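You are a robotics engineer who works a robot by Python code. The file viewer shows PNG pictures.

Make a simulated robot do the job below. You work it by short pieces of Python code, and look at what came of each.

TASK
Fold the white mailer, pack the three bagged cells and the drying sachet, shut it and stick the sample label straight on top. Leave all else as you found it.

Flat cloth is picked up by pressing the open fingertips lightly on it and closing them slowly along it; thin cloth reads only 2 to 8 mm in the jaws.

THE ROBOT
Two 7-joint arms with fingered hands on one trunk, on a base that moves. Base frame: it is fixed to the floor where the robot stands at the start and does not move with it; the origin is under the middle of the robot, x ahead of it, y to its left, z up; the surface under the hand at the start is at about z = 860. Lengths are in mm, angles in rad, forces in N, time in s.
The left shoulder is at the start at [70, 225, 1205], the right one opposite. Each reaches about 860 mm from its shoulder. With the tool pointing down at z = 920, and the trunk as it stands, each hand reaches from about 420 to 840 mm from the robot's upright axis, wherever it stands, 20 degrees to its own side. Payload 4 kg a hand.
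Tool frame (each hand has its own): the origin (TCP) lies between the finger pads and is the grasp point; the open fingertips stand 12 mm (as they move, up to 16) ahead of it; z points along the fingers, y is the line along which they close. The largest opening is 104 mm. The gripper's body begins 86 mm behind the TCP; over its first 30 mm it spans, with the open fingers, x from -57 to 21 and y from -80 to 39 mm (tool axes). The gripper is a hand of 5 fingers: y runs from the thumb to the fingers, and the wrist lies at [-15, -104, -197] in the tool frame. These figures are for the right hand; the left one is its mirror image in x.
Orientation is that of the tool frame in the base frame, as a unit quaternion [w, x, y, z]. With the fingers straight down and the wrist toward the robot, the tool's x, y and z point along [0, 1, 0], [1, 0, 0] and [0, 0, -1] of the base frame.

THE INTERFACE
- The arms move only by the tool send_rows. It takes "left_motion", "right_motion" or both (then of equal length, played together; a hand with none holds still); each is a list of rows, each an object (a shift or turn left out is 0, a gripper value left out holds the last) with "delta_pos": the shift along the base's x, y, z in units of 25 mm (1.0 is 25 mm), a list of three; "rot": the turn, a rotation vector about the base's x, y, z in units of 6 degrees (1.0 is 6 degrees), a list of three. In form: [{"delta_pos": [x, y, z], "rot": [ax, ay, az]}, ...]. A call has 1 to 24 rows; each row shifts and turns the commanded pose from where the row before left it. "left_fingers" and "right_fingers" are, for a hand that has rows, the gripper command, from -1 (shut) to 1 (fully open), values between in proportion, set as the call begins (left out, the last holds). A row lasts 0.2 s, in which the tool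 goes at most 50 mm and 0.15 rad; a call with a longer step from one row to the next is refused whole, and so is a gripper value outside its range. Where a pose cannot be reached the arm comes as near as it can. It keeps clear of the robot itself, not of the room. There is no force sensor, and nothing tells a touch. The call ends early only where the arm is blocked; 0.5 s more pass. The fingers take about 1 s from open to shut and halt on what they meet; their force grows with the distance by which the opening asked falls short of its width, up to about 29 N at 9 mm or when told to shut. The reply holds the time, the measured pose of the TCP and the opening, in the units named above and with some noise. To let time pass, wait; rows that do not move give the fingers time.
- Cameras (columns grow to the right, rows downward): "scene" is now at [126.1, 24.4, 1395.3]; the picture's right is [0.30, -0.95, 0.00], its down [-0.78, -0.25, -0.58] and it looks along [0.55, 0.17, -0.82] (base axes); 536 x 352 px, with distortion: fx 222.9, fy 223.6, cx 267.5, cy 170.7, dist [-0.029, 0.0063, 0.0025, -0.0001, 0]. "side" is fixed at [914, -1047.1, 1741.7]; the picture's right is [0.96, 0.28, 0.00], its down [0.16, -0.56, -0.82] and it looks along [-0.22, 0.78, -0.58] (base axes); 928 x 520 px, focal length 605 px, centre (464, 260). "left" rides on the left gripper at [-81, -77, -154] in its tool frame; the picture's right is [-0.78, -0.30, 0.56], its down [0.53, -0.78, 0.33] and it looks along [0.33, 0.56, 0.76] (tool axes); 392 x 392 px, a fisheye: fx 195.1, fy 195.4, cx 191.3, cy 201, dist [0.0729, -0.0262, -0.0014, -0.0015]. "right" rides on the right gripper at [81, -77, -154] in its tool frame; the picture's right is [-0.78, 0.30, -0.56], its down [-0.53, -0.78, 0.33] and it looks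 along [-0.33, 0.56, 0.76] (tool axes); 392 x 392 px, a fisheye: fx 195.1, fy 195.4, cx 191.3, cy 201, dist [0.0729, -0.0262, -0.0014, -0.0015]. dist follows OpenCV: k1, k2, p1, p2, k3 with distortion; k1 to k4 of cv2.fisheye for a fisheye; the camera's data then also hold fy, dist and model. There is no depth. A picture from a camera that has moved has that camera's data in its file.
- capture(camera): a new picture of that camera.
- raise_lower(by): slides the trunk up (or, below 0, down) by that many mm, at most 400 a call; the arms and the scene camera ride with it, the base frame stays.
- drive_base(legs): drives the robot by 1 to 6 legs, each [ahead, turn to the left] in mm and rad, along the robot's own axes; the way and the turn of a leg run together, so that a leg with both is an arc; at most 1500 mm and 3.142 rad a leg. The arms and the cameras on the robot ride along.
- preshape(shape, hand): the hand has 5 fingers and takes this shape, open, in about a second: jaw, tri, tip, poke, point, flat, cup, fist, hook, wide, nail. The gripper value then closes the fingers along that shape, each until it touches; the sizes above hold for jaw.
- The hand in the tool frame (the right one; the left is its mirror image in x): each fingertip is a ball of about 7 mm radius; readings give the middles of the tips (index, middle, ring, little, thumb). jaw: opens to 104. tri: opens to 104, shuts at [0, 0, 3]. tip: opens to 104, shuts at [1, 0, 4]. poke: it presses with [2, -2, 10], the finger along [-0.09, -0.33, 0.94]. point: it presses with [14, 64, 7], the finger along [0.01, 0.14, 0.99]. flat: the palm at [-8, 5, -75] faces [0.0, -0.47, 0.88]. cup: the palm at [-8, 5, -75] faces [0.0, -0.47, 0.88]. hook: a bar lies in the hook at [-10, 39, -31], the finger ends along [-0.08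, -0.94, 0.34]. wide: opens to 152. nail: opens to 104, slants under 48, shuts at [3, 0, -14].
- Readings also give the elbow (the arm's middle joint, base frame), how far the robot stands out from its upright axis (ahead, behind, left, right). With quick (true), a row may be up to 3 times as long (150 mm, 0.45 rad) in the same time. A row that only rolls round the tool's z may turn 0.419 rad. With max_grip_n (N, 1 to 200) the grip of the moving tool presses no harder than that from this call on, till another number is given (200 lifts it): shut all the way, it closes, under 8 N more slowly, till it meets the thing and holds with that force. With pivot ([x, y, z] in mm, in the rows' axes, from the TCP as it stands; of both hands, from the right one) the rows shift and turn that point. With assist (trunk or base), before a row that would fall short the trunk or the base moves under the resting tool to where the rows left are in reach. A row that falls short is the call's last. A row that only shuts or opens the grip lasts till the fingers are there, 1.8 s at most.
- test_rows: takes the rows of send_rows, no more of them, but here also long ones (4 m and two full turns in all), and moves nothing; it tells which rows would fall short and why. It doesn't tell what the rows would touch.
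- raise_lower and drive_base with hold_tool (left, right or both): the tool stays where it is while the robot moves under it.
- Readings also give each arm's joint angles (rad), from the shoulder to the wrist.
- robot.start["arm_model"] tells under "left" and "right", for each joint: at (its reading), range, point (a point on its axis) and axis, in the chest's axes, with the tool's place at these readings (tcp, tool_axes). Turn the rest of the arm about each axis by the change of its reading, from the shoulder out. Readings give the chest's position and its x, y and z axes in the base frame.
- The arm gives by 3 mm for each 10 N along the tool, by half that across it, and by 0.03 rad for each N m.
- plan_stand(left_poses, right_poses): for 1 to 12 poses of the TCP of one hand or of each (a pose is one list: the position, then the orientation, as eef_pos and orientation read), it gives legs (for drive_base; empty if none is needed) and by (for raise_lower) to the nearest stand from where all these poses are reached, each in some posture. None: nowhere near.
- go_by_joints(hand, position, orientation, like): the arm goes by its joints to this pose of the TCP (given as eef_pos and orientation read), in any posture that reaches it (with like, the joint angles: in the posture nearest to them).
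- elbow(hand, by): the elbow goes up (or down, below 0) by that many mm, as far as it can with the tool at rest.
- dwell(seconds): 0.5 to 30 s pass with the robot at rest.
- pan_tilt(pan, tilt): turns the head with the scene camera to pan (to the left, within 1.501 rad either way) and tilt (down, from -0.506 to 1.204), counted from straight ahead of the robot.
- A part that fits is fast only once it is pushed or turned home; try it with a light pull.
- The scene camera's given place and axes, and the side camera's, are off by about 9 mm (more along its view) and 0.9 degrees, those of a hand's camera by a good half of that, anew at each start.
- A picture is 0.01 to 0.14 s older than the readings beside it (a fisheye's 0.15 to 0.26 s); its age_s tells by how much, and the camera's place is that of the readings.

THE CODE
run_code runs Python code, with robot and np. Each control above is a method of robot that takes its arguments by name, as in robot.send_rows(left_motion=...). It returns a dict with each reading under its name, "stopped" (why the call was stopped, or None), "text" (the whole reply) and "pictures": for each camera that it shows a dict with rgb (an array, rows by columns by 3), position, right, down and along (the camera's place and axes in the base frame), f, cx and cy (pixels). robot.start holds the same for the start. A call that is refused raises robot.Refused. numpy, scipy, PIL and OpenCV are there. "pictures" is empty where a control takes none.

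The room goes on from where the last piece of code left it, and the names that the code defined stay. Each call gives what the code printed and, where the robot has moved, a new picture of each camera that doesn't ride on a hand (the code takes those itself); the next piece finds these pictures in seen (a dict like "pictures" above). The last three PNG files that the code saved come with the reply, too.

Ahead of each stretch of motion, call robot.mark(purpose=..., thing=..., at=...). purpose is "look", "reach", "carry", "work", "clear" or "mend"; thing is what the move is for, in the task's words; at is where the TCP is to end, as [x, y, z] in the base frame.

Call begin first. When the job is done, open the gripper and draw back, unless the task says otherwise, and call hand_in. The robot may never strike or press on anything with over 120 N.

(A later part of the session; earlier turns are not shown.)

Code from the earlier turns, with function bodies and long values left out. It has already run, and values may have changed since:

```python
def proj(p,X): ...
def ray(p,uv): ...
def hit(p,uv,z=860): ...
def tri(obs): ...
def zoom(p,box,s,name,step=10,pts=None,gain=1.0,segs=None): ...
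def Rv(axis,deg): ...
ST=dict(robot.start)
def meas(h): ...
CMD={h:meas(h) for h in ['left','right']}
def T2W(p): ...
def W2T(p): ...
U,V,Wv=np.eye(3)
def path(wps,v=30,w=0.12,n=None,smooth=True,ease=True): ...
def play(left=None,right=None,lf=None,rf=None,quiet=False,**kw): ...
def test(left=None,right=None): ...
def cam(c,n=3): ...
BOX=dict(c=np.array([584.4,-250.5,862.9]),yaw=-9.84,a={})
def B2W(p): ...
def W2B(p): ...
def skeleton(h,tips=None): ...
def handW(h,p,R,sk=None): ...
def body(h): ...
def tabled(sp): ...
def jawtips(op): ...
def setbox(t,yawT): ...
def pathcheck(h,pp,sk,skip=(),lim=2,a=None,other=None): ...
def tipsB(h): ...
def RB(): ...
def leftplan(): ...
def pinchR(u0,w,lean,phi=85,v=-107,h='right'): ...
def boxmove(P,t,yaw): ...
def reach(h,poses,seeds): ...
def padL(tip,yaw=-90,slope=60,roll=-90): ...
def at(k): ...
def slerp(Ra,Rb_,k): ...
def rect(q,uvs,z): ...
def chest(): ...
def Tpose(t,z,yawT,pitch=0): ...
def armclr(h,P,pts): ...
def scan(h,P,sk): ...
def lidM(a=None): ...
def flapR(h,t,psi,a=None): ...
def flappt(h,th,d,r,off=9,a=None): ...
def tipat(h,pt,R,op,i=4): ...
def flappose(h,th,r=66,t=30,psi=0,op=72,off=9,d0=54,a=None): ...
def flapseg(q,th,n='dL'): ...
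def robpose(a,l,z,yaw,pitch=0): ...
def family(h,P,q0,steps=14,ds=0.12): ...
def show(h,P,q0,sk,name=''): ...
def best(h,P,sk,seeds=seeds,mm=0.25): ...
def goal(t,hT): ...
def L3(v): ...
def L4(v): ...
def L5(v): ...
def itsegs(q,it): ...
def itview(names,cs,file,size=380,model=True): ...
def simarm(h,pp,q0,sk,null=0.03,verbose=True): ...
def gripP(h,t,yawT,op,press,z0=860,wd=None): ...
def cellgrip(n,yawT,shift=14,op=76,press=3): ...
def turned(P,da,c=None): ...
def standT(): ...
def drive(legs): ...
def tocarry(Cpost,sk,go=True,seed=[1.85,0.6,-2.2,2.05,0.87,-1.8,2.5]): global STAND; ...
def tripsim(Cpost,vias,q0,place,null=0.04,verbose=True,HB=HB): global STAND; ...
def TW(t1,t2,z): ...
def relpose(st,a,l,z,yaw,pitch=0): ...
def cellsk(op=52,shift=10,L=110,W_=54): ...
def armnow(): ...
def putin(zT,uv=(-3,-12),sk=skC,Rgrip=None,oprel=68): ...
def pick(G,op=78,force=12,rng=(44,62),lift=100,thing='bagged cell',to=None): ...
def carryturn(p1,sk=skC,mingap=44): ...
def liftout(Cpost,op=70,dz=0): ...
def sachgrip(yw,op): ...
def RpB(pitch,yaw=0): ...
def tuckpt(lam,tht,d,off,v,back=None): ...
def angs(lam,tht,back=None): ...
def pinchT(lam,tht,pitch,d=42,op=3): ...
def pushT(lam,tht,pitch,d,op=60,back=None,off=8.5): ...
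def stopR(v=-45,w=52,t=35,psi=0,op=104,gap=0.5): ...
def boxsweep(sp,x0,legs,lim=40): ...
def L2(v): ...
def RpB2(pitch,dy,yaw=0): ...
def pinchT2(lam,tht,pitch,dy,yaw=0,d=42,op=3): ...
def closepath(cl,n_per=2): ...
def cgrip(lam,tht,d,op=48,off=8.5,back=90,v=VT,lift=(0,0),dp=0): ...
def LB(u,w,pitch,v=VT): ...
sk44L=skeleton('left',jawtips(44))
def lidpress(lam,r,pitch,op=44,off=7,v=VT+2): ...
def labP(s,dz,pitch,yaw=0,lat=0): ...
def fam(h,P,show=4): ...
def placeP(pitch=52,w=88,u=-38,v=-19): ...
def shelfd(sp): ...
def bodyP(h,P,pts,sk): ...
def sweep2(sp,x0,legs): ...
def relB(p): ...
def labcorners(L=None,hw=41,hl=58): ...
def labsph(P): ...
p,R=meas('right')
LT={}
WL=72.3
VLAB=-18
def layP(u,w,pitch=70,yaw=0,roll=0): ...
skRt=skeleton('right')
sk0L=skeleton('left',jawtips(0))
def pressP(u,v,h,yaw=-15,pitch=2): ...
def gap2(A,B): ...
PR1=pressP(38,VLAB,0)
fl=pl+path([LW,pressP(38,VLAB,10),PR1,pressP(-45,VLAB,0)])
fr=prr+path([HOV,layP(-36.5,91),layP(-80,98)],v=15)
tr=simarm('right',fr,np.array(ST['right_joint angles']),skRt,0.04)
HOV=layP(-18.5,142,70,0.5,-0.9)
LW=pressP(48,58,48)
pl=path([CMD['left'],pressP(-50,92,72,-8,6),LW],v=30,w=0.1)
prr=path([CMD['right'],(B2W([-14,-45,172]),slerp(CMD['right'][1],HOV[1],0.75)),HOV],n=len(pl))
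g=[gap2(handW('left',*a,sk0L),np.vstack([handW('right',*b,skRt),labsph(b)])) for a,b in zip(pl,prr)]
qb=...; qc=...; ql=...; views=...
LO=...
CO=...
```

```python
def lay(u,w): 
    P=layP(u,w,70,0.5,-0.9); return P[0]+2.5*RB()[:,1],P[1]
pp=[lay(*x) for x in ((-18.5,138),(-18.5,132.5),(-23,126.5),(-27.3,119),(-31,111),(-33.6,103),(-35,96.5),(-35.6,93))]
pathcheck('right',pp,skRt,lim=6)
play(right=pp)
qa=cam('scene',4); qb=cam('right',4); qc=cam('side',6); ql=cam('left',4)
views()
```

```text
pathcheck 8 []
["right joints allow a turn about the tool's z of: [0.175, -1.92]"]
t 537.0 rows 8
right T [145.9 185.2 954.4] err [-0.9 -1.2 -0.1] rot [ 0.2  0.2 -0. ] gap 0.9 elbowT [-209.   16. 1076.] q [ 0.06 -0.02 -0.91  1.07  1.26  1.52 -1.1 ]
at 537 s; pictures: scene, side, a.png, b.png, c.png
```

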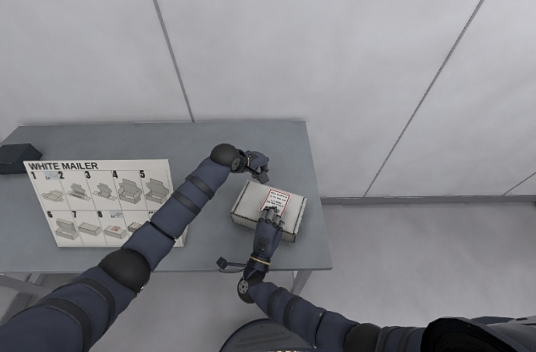

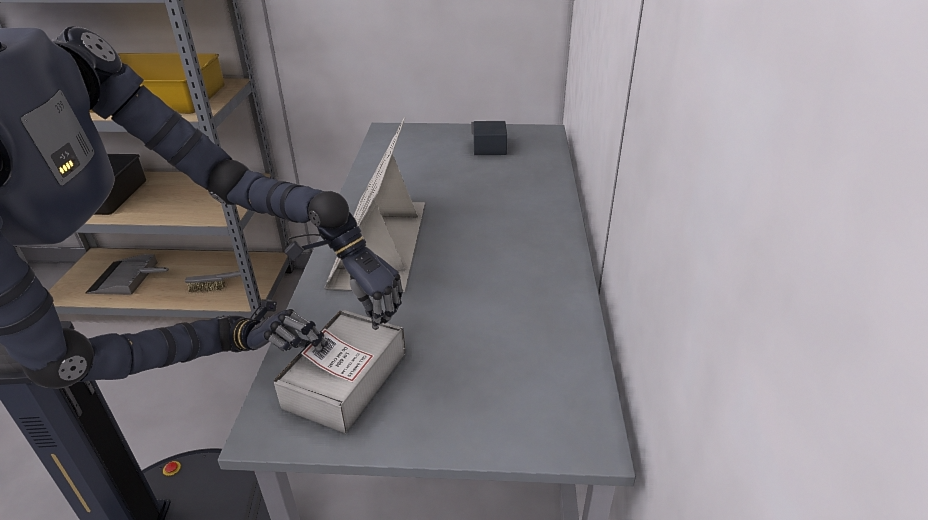

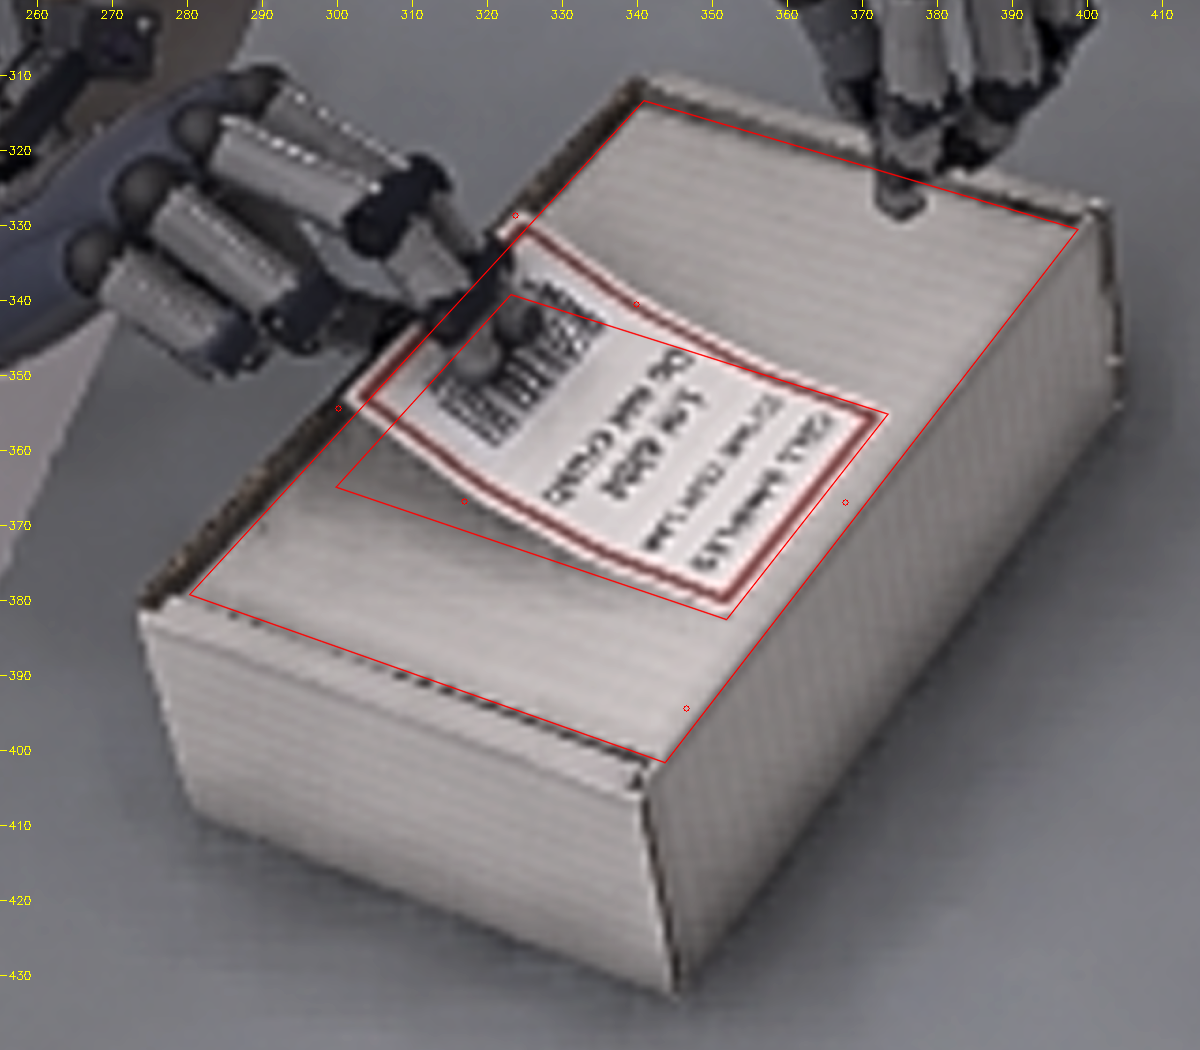

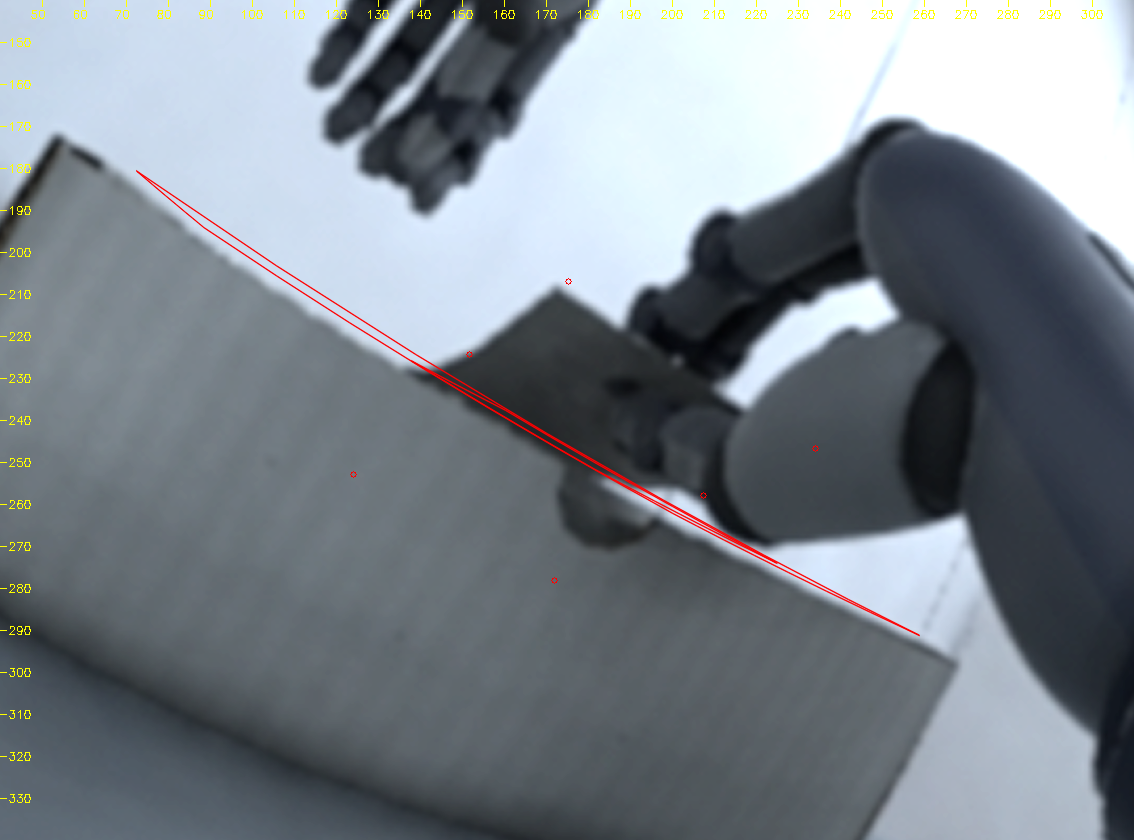

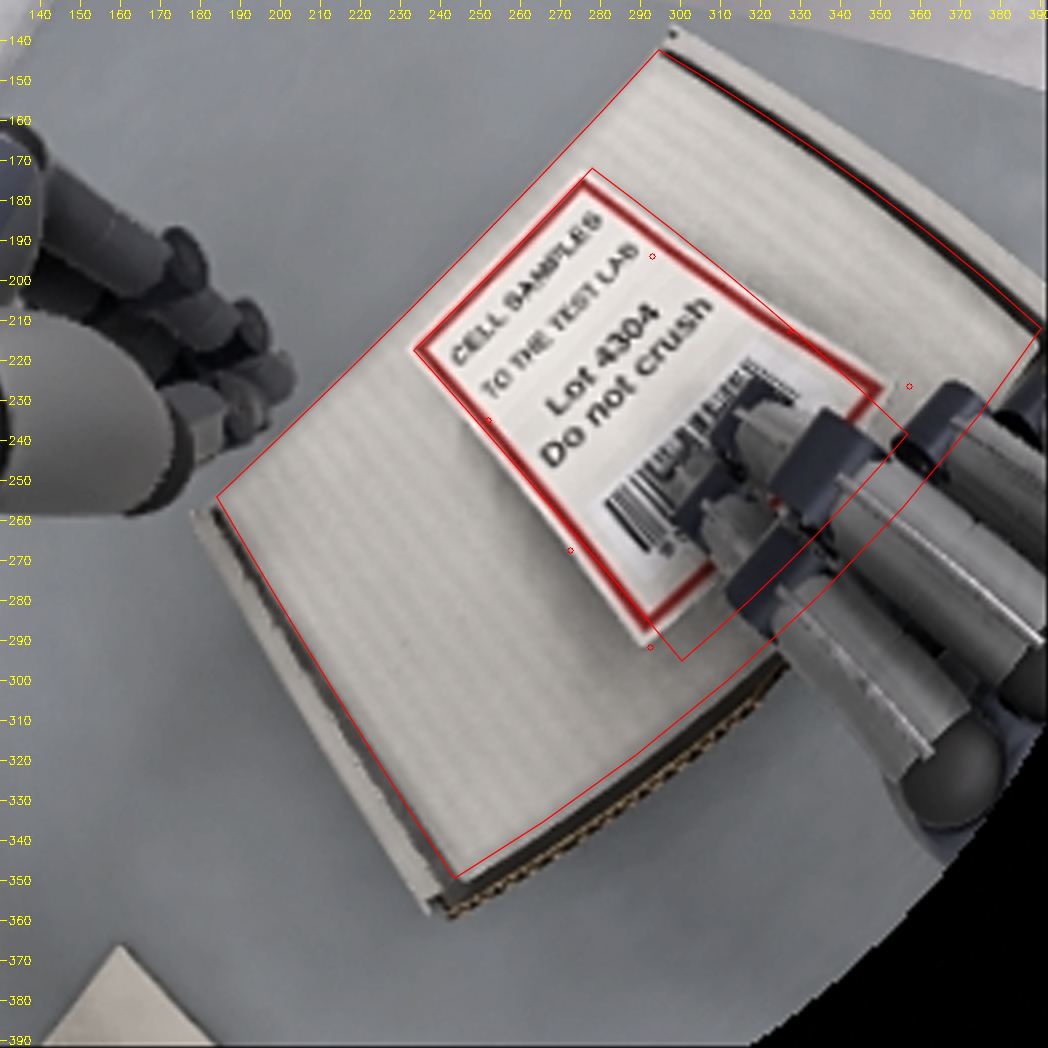

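```python
PR1=pressP(38,VLAB,-2.2)
robot.mark(purpose='work',thing='sample label (press on)',at=PR1[0].round().tolist())
pp=path([CMD['left'],pressP(41,8,30),pressP(38,VLAB,9)],v=26)+[pressP(38,VLAB,3),pressP(38,VLAB,-0.5),PR1]
print([gap2(handW('left',*a,sk0L),body('right')) for a in pp])
play(left=pp)
print(tipsB('left'))
qa=cam('scene',4); qb=cam('right',4); qc=cam('side',6); ql=cam('left',4)
views()
```

```text
[80, 64, 52, 45, 42, 40, 38, 38]
["left joints allow a turn about the tool's z of: [1.222, -0.524]"]
t 539.5 rows 8
left T [216.1 156.9 945.7] err [ 1.2 -1.4  3.6] rot [-0.4 -0.2 -0.2] gap 0.1 elbowT [ -96.  441. 1137.] q [ 0.59 -0.01 -0.94  1.25  0.36 -0.95  0.17]
[[ 45.2 -27.9  79.7]
 [ 44.8 -10.1  81. ]
 [ 49.9   4.6  84.6]
 [ 56.1  20.5  96.5]
 [ 43.2 -20.2  83.8]]
at 541 s; pictures: scene, side, a.png, b.png, c.png
```

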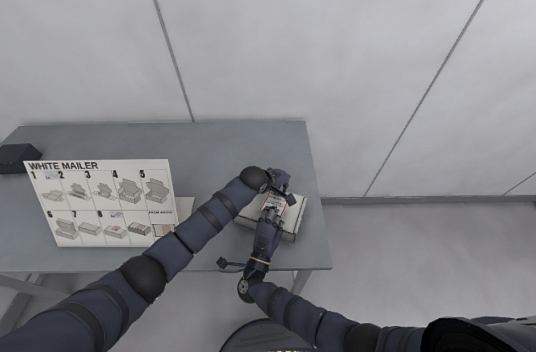

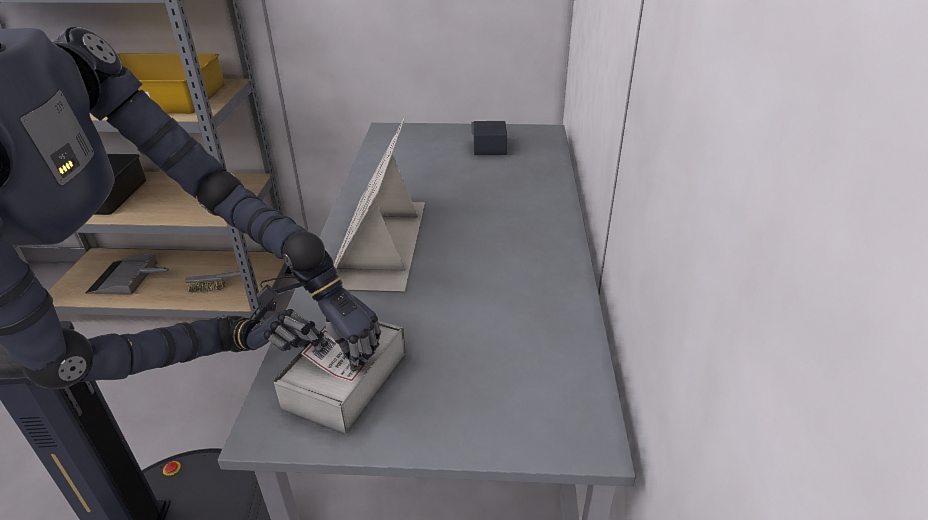

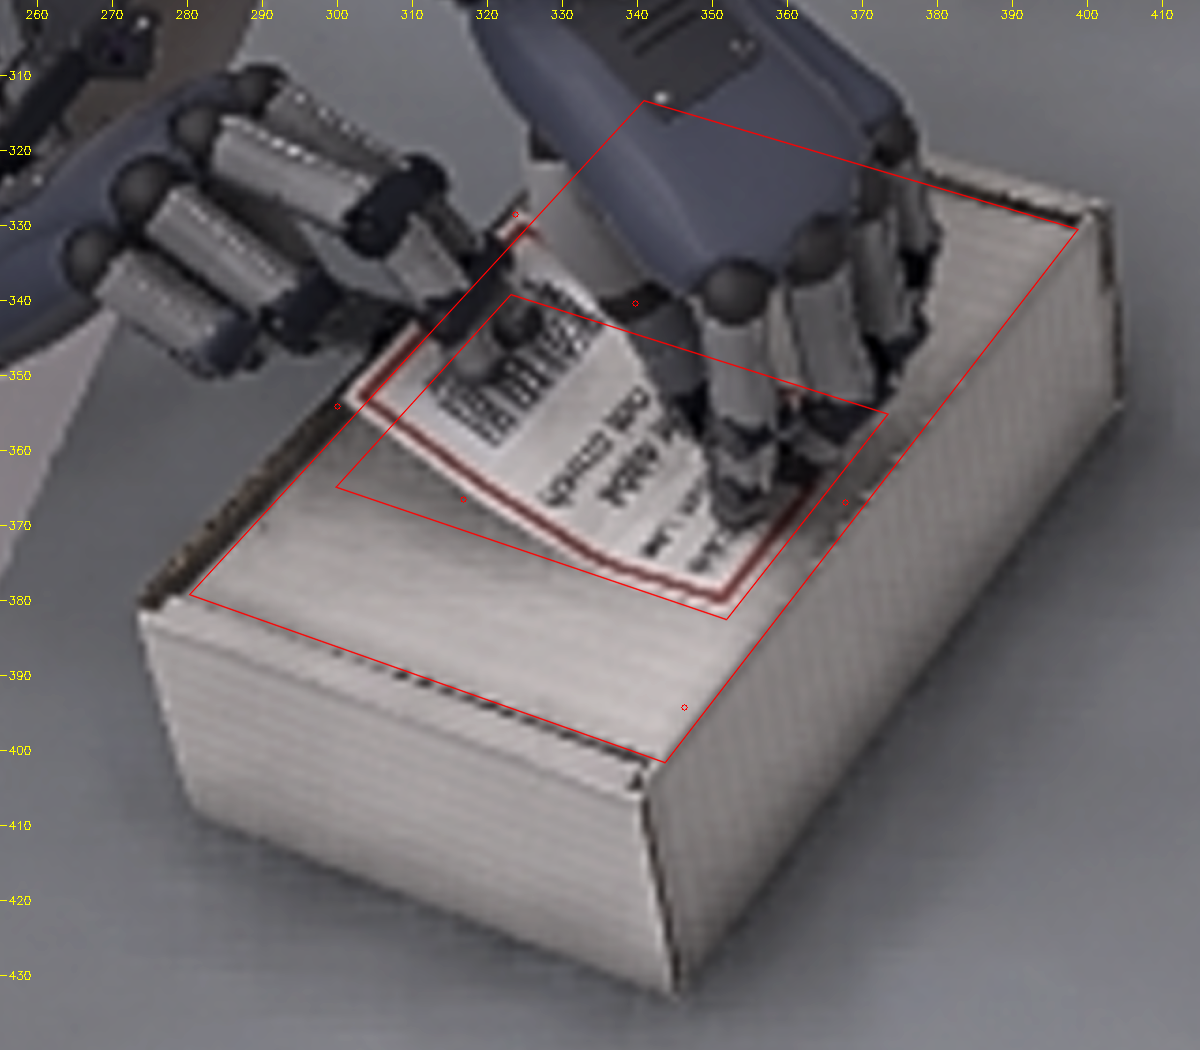

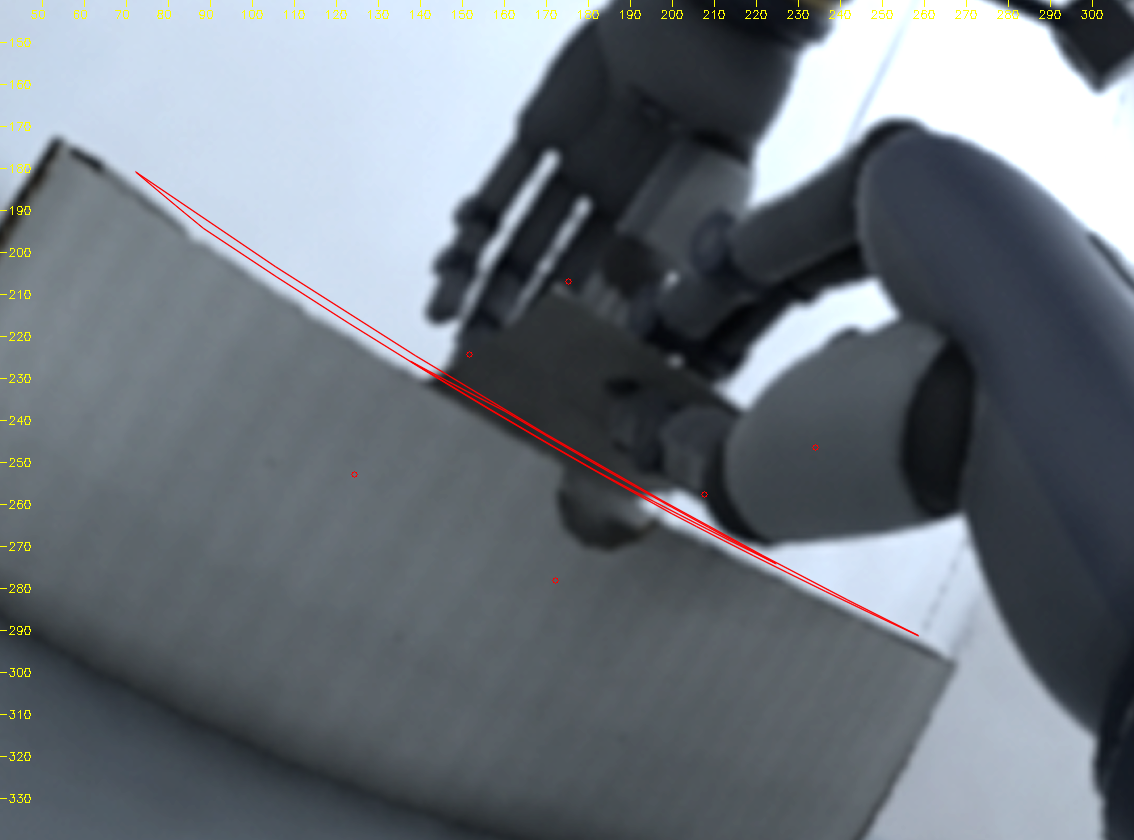

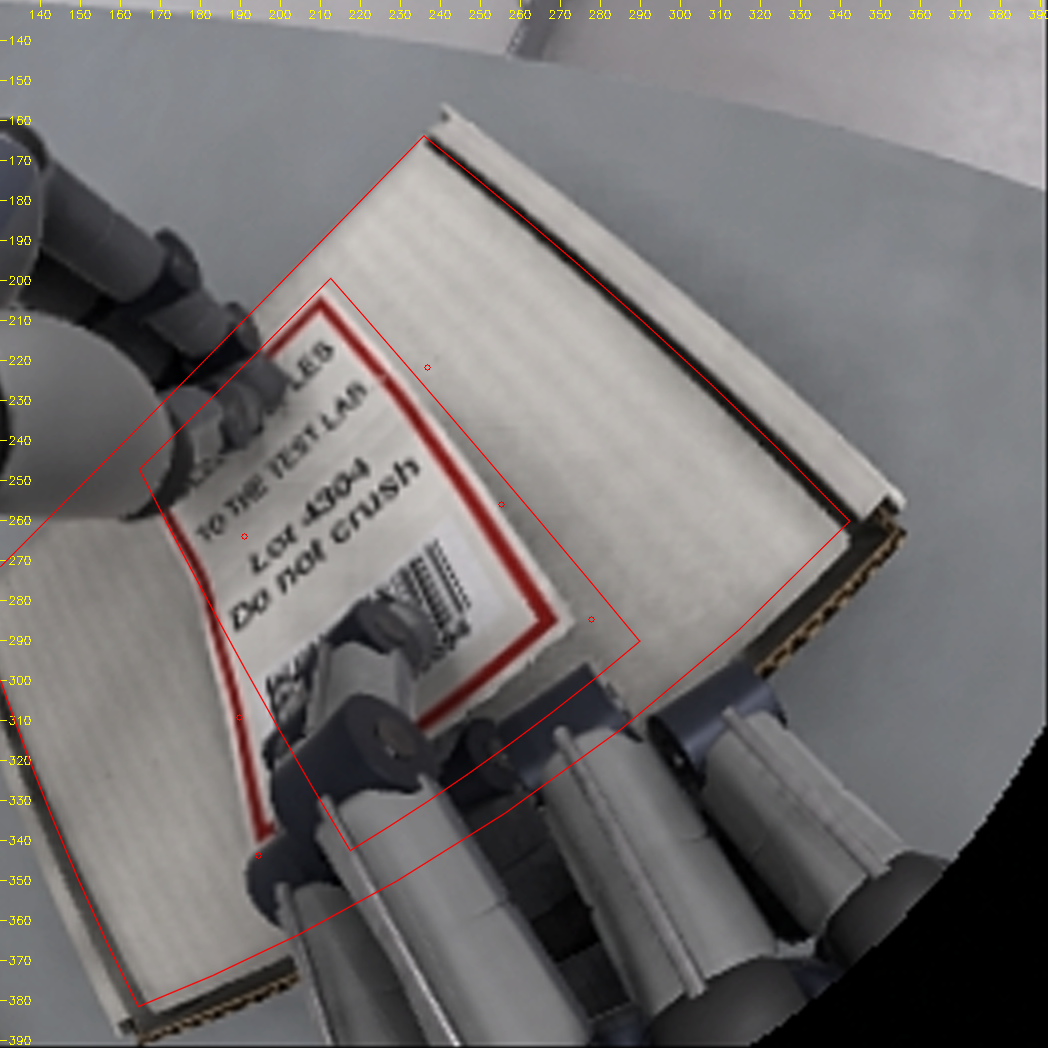

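```python
pp=[lay(*x) for x in ((-36,97),(-41,99),(-51,100),(-64,101),(-82,104),(-105,112),(-120,120))]
robot.mark(purpose='clear',thing='sample label',at=pp[-1][0].round().tolist())
r=test(right=pp)
play(right=pp,rf=2*10/104-1)
qa=cam('scene',4); qb=cam('right',4); qc=cam('side',6); ql=cam('left',4)
views()
```

```text
every row is in reach
right fingertips at the last pose, as now bent (base frame): [[342.0, -312.0, 987.0], [339.0, -327.0, 986.0], [270.0, -335.0, 1000.0], [263.0, -346.0, 1001.0], [336.0, -319.0, 978.0]]
["right joints allow a turn about the tool's z of: [0.175, -1.396]"]
t 543.2 rows 7
right T [ 69.2 214.2 983. ] err [ 1.5 -1.8  1.5] rot [ 0.2  0.2 -0. ] gap 8.8 elbowT [-259.   15. 1076.] q [-0.09 -0.03 -0.99  1.25  1.18  1.6  -1.24]
at 547 s; pictures: scene, side, a.png, b.png, c.png
```

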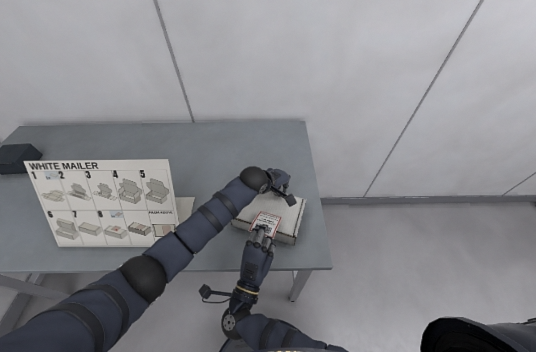

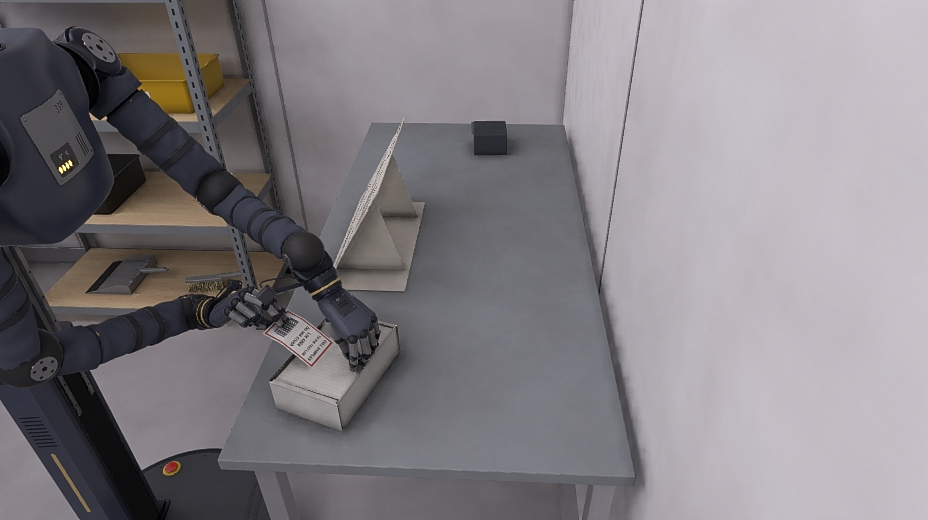

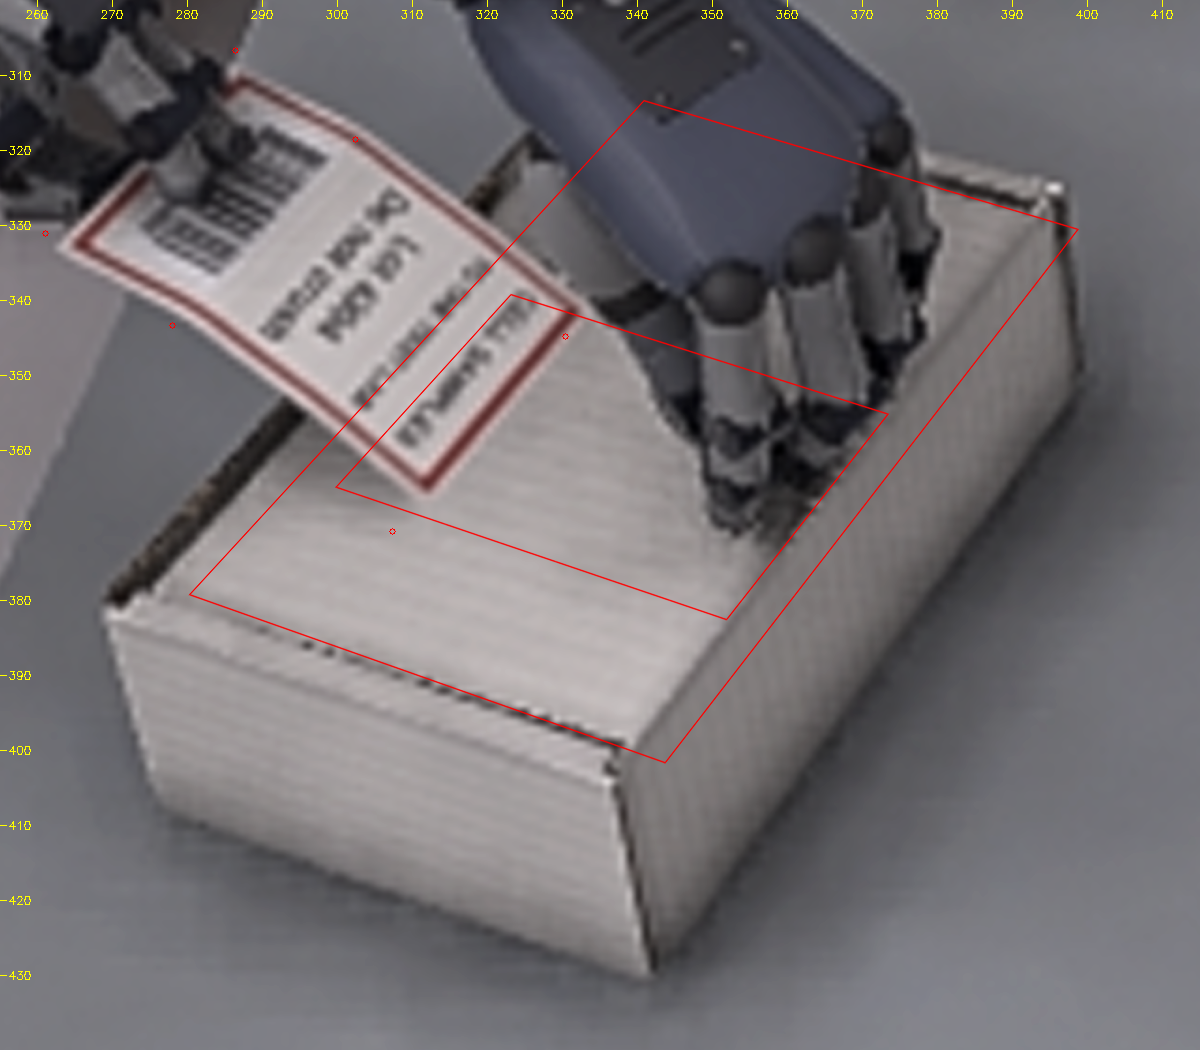

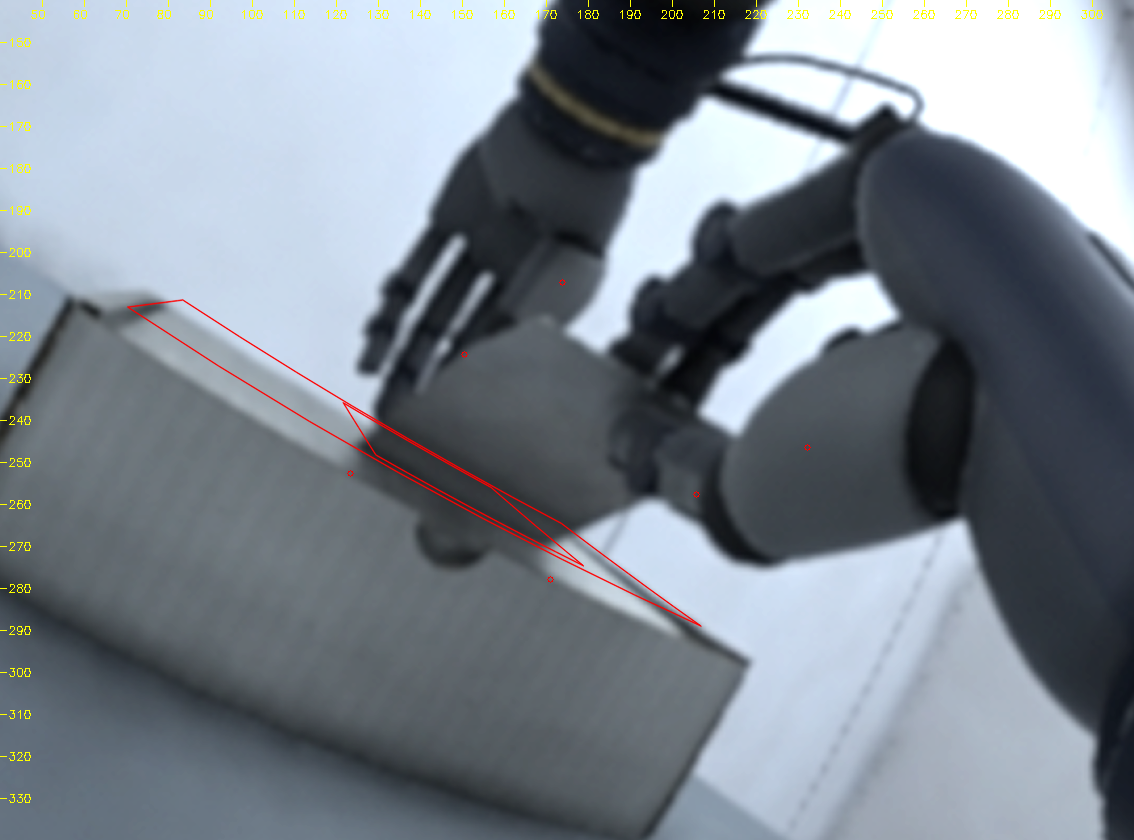

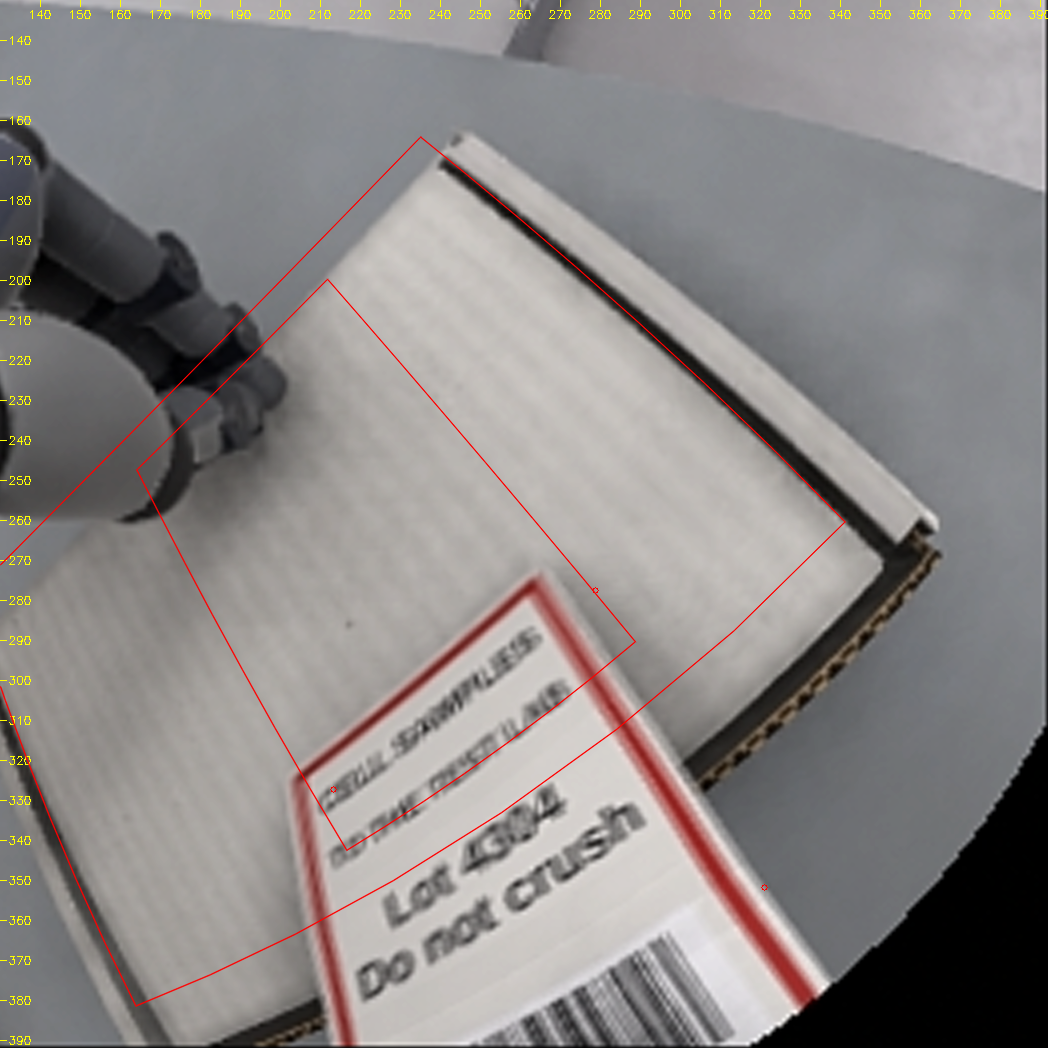

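```python
print(ST['right_fingertips'],ST['right_finger_gap']); print(tipsB('left'))
qb=cam('right',8); qc=cam('side',8); qa=cam('scene',8)
p,R=meas('right'); tips=p+np.array(ST['right_fingertips'])@R.T
zoom(qb,(140,190,240,285),10,'a.png',step=5,gain=2.2,pts=proj(qb,tips))
zoom(qc,(235,285,345,375),10,'b.png',step=10,gain=1.2,pts=proj(qc,tips))
zoom(qa,(225,185,310,265),11,'c.png',step=5,gain=1.2,pts=proj(qa,tips))
print(ST['text'][-900:])
```

```text
[[8.1, 10.2, 3.2], [-8.4, 9.7, 2.2], [-24.4, -3.5, -65.1], [-36.8, -4.1, -71.0], [-0.4, -8.5, 2.4]] 8.8
[[ 43.3 -28.   80.4]
 [ 44.9 -10.1  80.6]
 [ 50.    4.6  84.2]
 [ 56.2  20.5  96.1]
 [ 43.3 -20.2  83.5]]
, 3.8], [11.1, 2.2, 3.3], [26.6, 3.4, -0.3], [43.5, 5.7, -12.2], [0.9, 3.4, 0.5]]
left_joint angles: [0.593, -0.012, -0.939, 1.248, 0.363, -0.948, 0.166]
left_elbow: [121.7, -134.8, 1139.6]
right_eef_pos: [336.4, -319.7, 983.0]
right_orientation: [0.433, 0.614, 0.544, 0.373]
right_finger_gap: 8.8
right_shape: tri
right_fingertips: [[8.1, 10.2, 3.2], [-8.4, 9.7, 2.2], [-24.4, -3.5, -65.1], [-36.8, -4.1, -71.0], [-0.4, -8.5, 2.4]]
right_joint angles: [-0.089, -0.03, -0.993, 1.251, 1.175, 1.599, -1.237]
right_elbow: [59.6, -585.5, 1076.3]
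right joints allow a turn about the tool's z of: [0.175, -1.396]
trunk travel left (down, up): [-899.0, 41.0]
robot x, y, heading: [-55.8, -417.4, 0.348]
stands out: [597.0, 270.0, 308.0, 308.0]
chest position: [-55.2, -415.8, 1404.8]
chest axes: [[0.9413, 0.3377, 0.0007], [-0.3377, 0.9413, -0.0002], [-0.0008, -0.0001, 1.0]]
head pan, tilt: [-0.152, 0.902]
at 554 s; pictures: a.png, b.png, c.png
```

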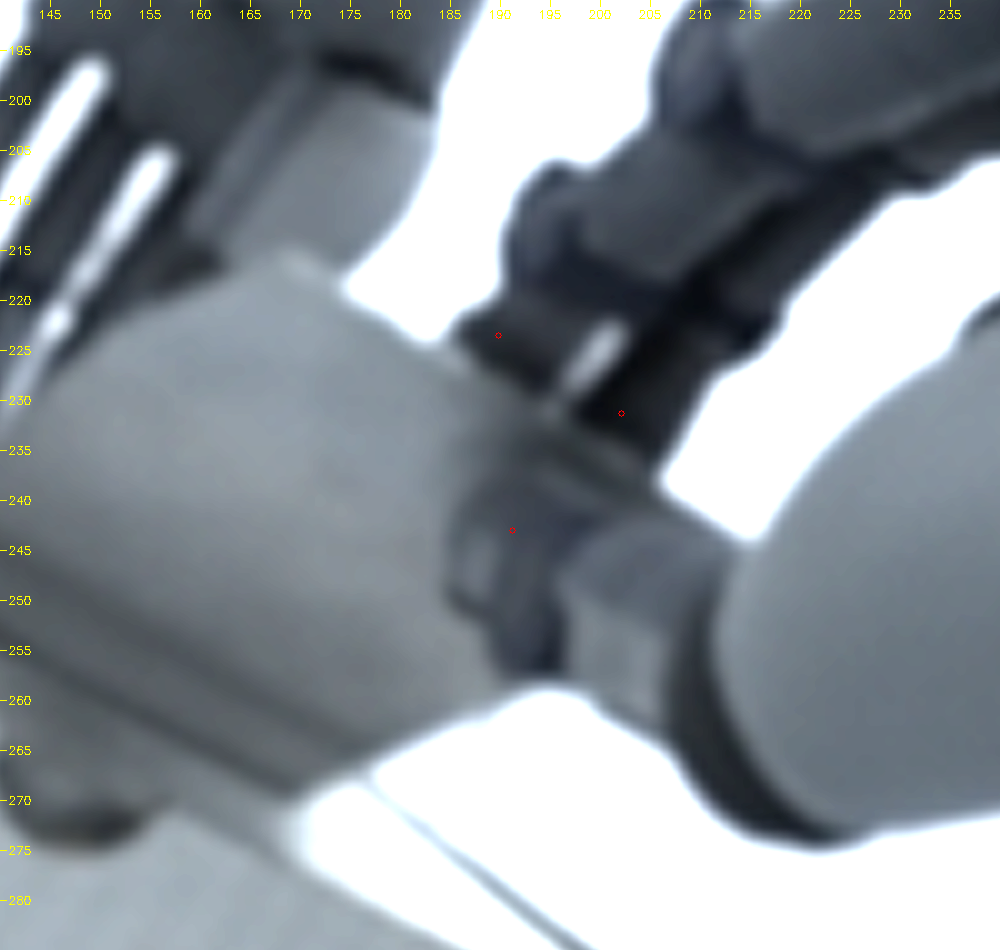

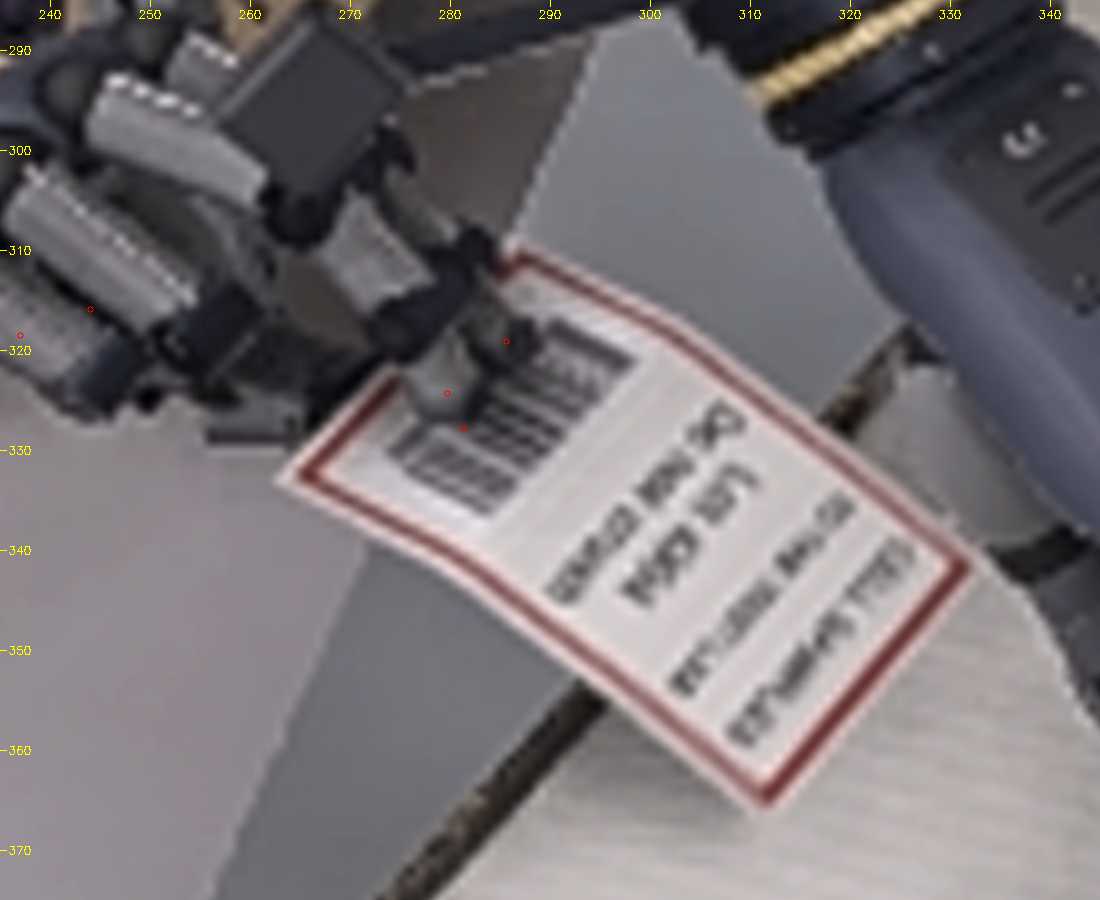

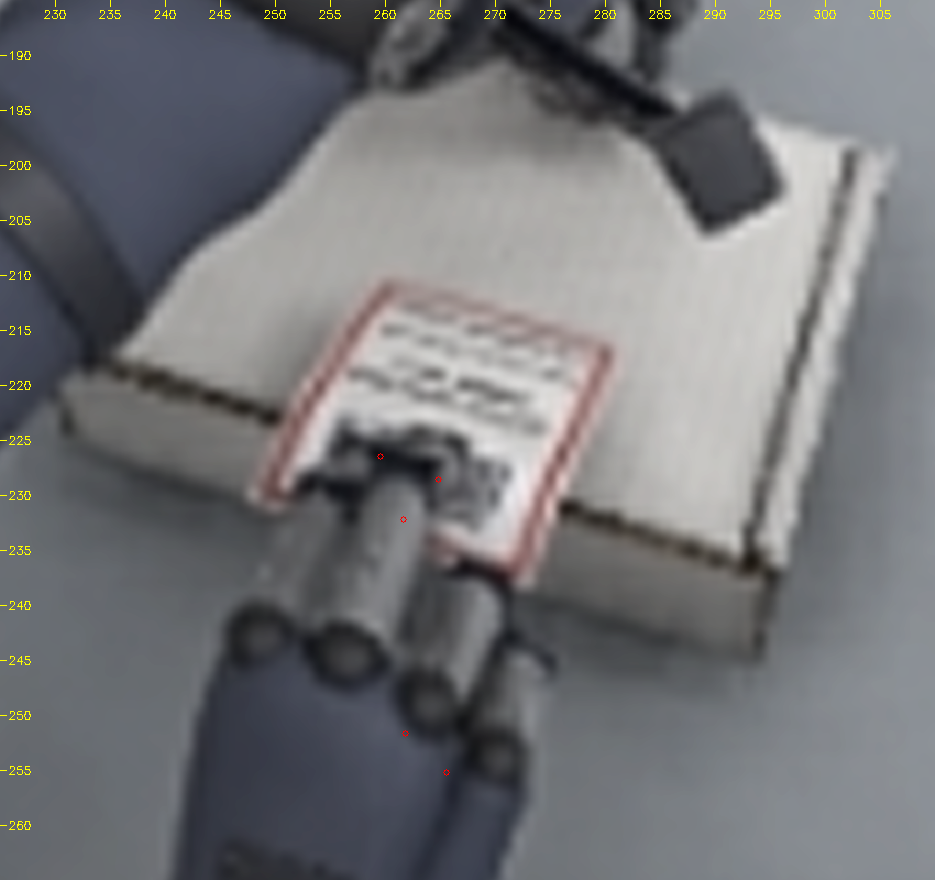

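```python
ql=cam('left',4)
p,R=meas('right')
LO={'nl':[(qc,(287.3,308.3)),(qb,(168.8,214.8)),(qa,(247.5,230.2))],'nr':[(qc,(262.3,333)),(qa,(273.2,238.8))],'kl':[(qc,(303.3,316.2)),(qb,(148.5,223.5))],'fl':[(qc,(333.6,341.2)),(qa,(259.4,210.2)),(ql,(202.8,323.5))],'fr':[(qc,(311.8,366.8)),(qa,(281.2,216.2)),(ql,(265.3,272))]}
for k,o in LO.items():
    X,e=tri(o); print(k,'tool',((X-p)@R).round(1),'B',W2B(X).round(1),np.round(e,1))
print(LT)
CO={'br':[(qc,(337.8,400)),(qa,(301.8,198)),(ql,(239.3,171.5))],'fr':[(qa,(292.8,234.6)),(ql,(350.5,271.8))],'bl':[(qc,(393.3,328.3))]}
for k,o in CO.items():
    print('lid',k,[W2B(hit(q_,uv,933.5)).round(1).tolist() for q_,uv in o])
```

```text
nl tool [ 38.8  -1.8 -13.6] B [-131.7   20.6  124. ] [2.  1.5 1. ]
nr tool [-38.7  -0.7 -13.7] B [-130.8  -56.8  126.1] [1.1 1.1]
kl tool [45.  -5.6 19. ] B [-102.5   27.   109.1] [1.7 1.7]
fl tool [ 40.4 -16.3  95.2] B [-34.7  22.5  72.7] [0.5 0.7 1.1]
fr tool [-33.8 -15.6  96.6] B [-32.5 -51.7  73.8] [0.6 1.3 1.4]
{'nl': array([ 38.538,   4.151, -16.506]), 'kl': array([41.147, -5.502, 20.567]), 'fl': array([ 39.106, -29.178,  91.586]), 'fr': array([-36.344, -31.311,  90.484])}
lid br [[56.3, -100.6, 72.0], [59.2, -97.5, 72.0], [57.3, -96.9, 72.0]]
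lid fr [[-77.5, -103.9, 72.0], [-79.3, -99.3, 72.0]]
lid bl [[54.7, 101.9, 72.0]]
at 556 s; pictures: none, as the robot has not moved
```

```python
setbox(W2T(B2W([-11,0.6,0]))[:2],-20.3)
robot.mark(purpose='mend',thing='sample label (came away with the hand)',at=lay(-18.5,142)[0].round().tolist())
z0=[meas('left')[0][2],CMD['left'][0][2]]
pL,RL=CMD['left']
play(left=[(pL+[0,0,3],RL)],right=[CMD['right']],rf=-1,max_grip_n=9,quiet=True)
print(z0,meas('left')[0][2],CMD['left'][0][2],ST['left_fingertips']); print(ST['right_fingertips'],ST['right_finger_gap'],ST['time'])
qb=cam('right',4); zoom(qb,(100,170,260,310),6,'a.png',step=10,gain=1.8)
```

```text
["left joints allow a turn about the tool's z of: [1.222, -0.524]", "right joints allow a turn about the tool's z of: [0.175, -1.396]"]
[np.float64(945.4), np.float64(942.1153176419107)] 945.7 945.1153176419107 [[-7.2, 7.2, 5.1], [11.1, 2.2, 3.3], [26.6, 3.4, -0.3], [43.5, 5.7, -12.2], [0.9, 3.4, 0.5]]
[[7.2, 4.9, 4.6], [-8.7, 6.2, 3.0], [-24.8, -6.6, -55.7], [-35.6, -7.8, -62.3], [-0.4, -8.5, 2.4]] 1.6 557.0
at 557 s; pictures: scene, side, a.png
```

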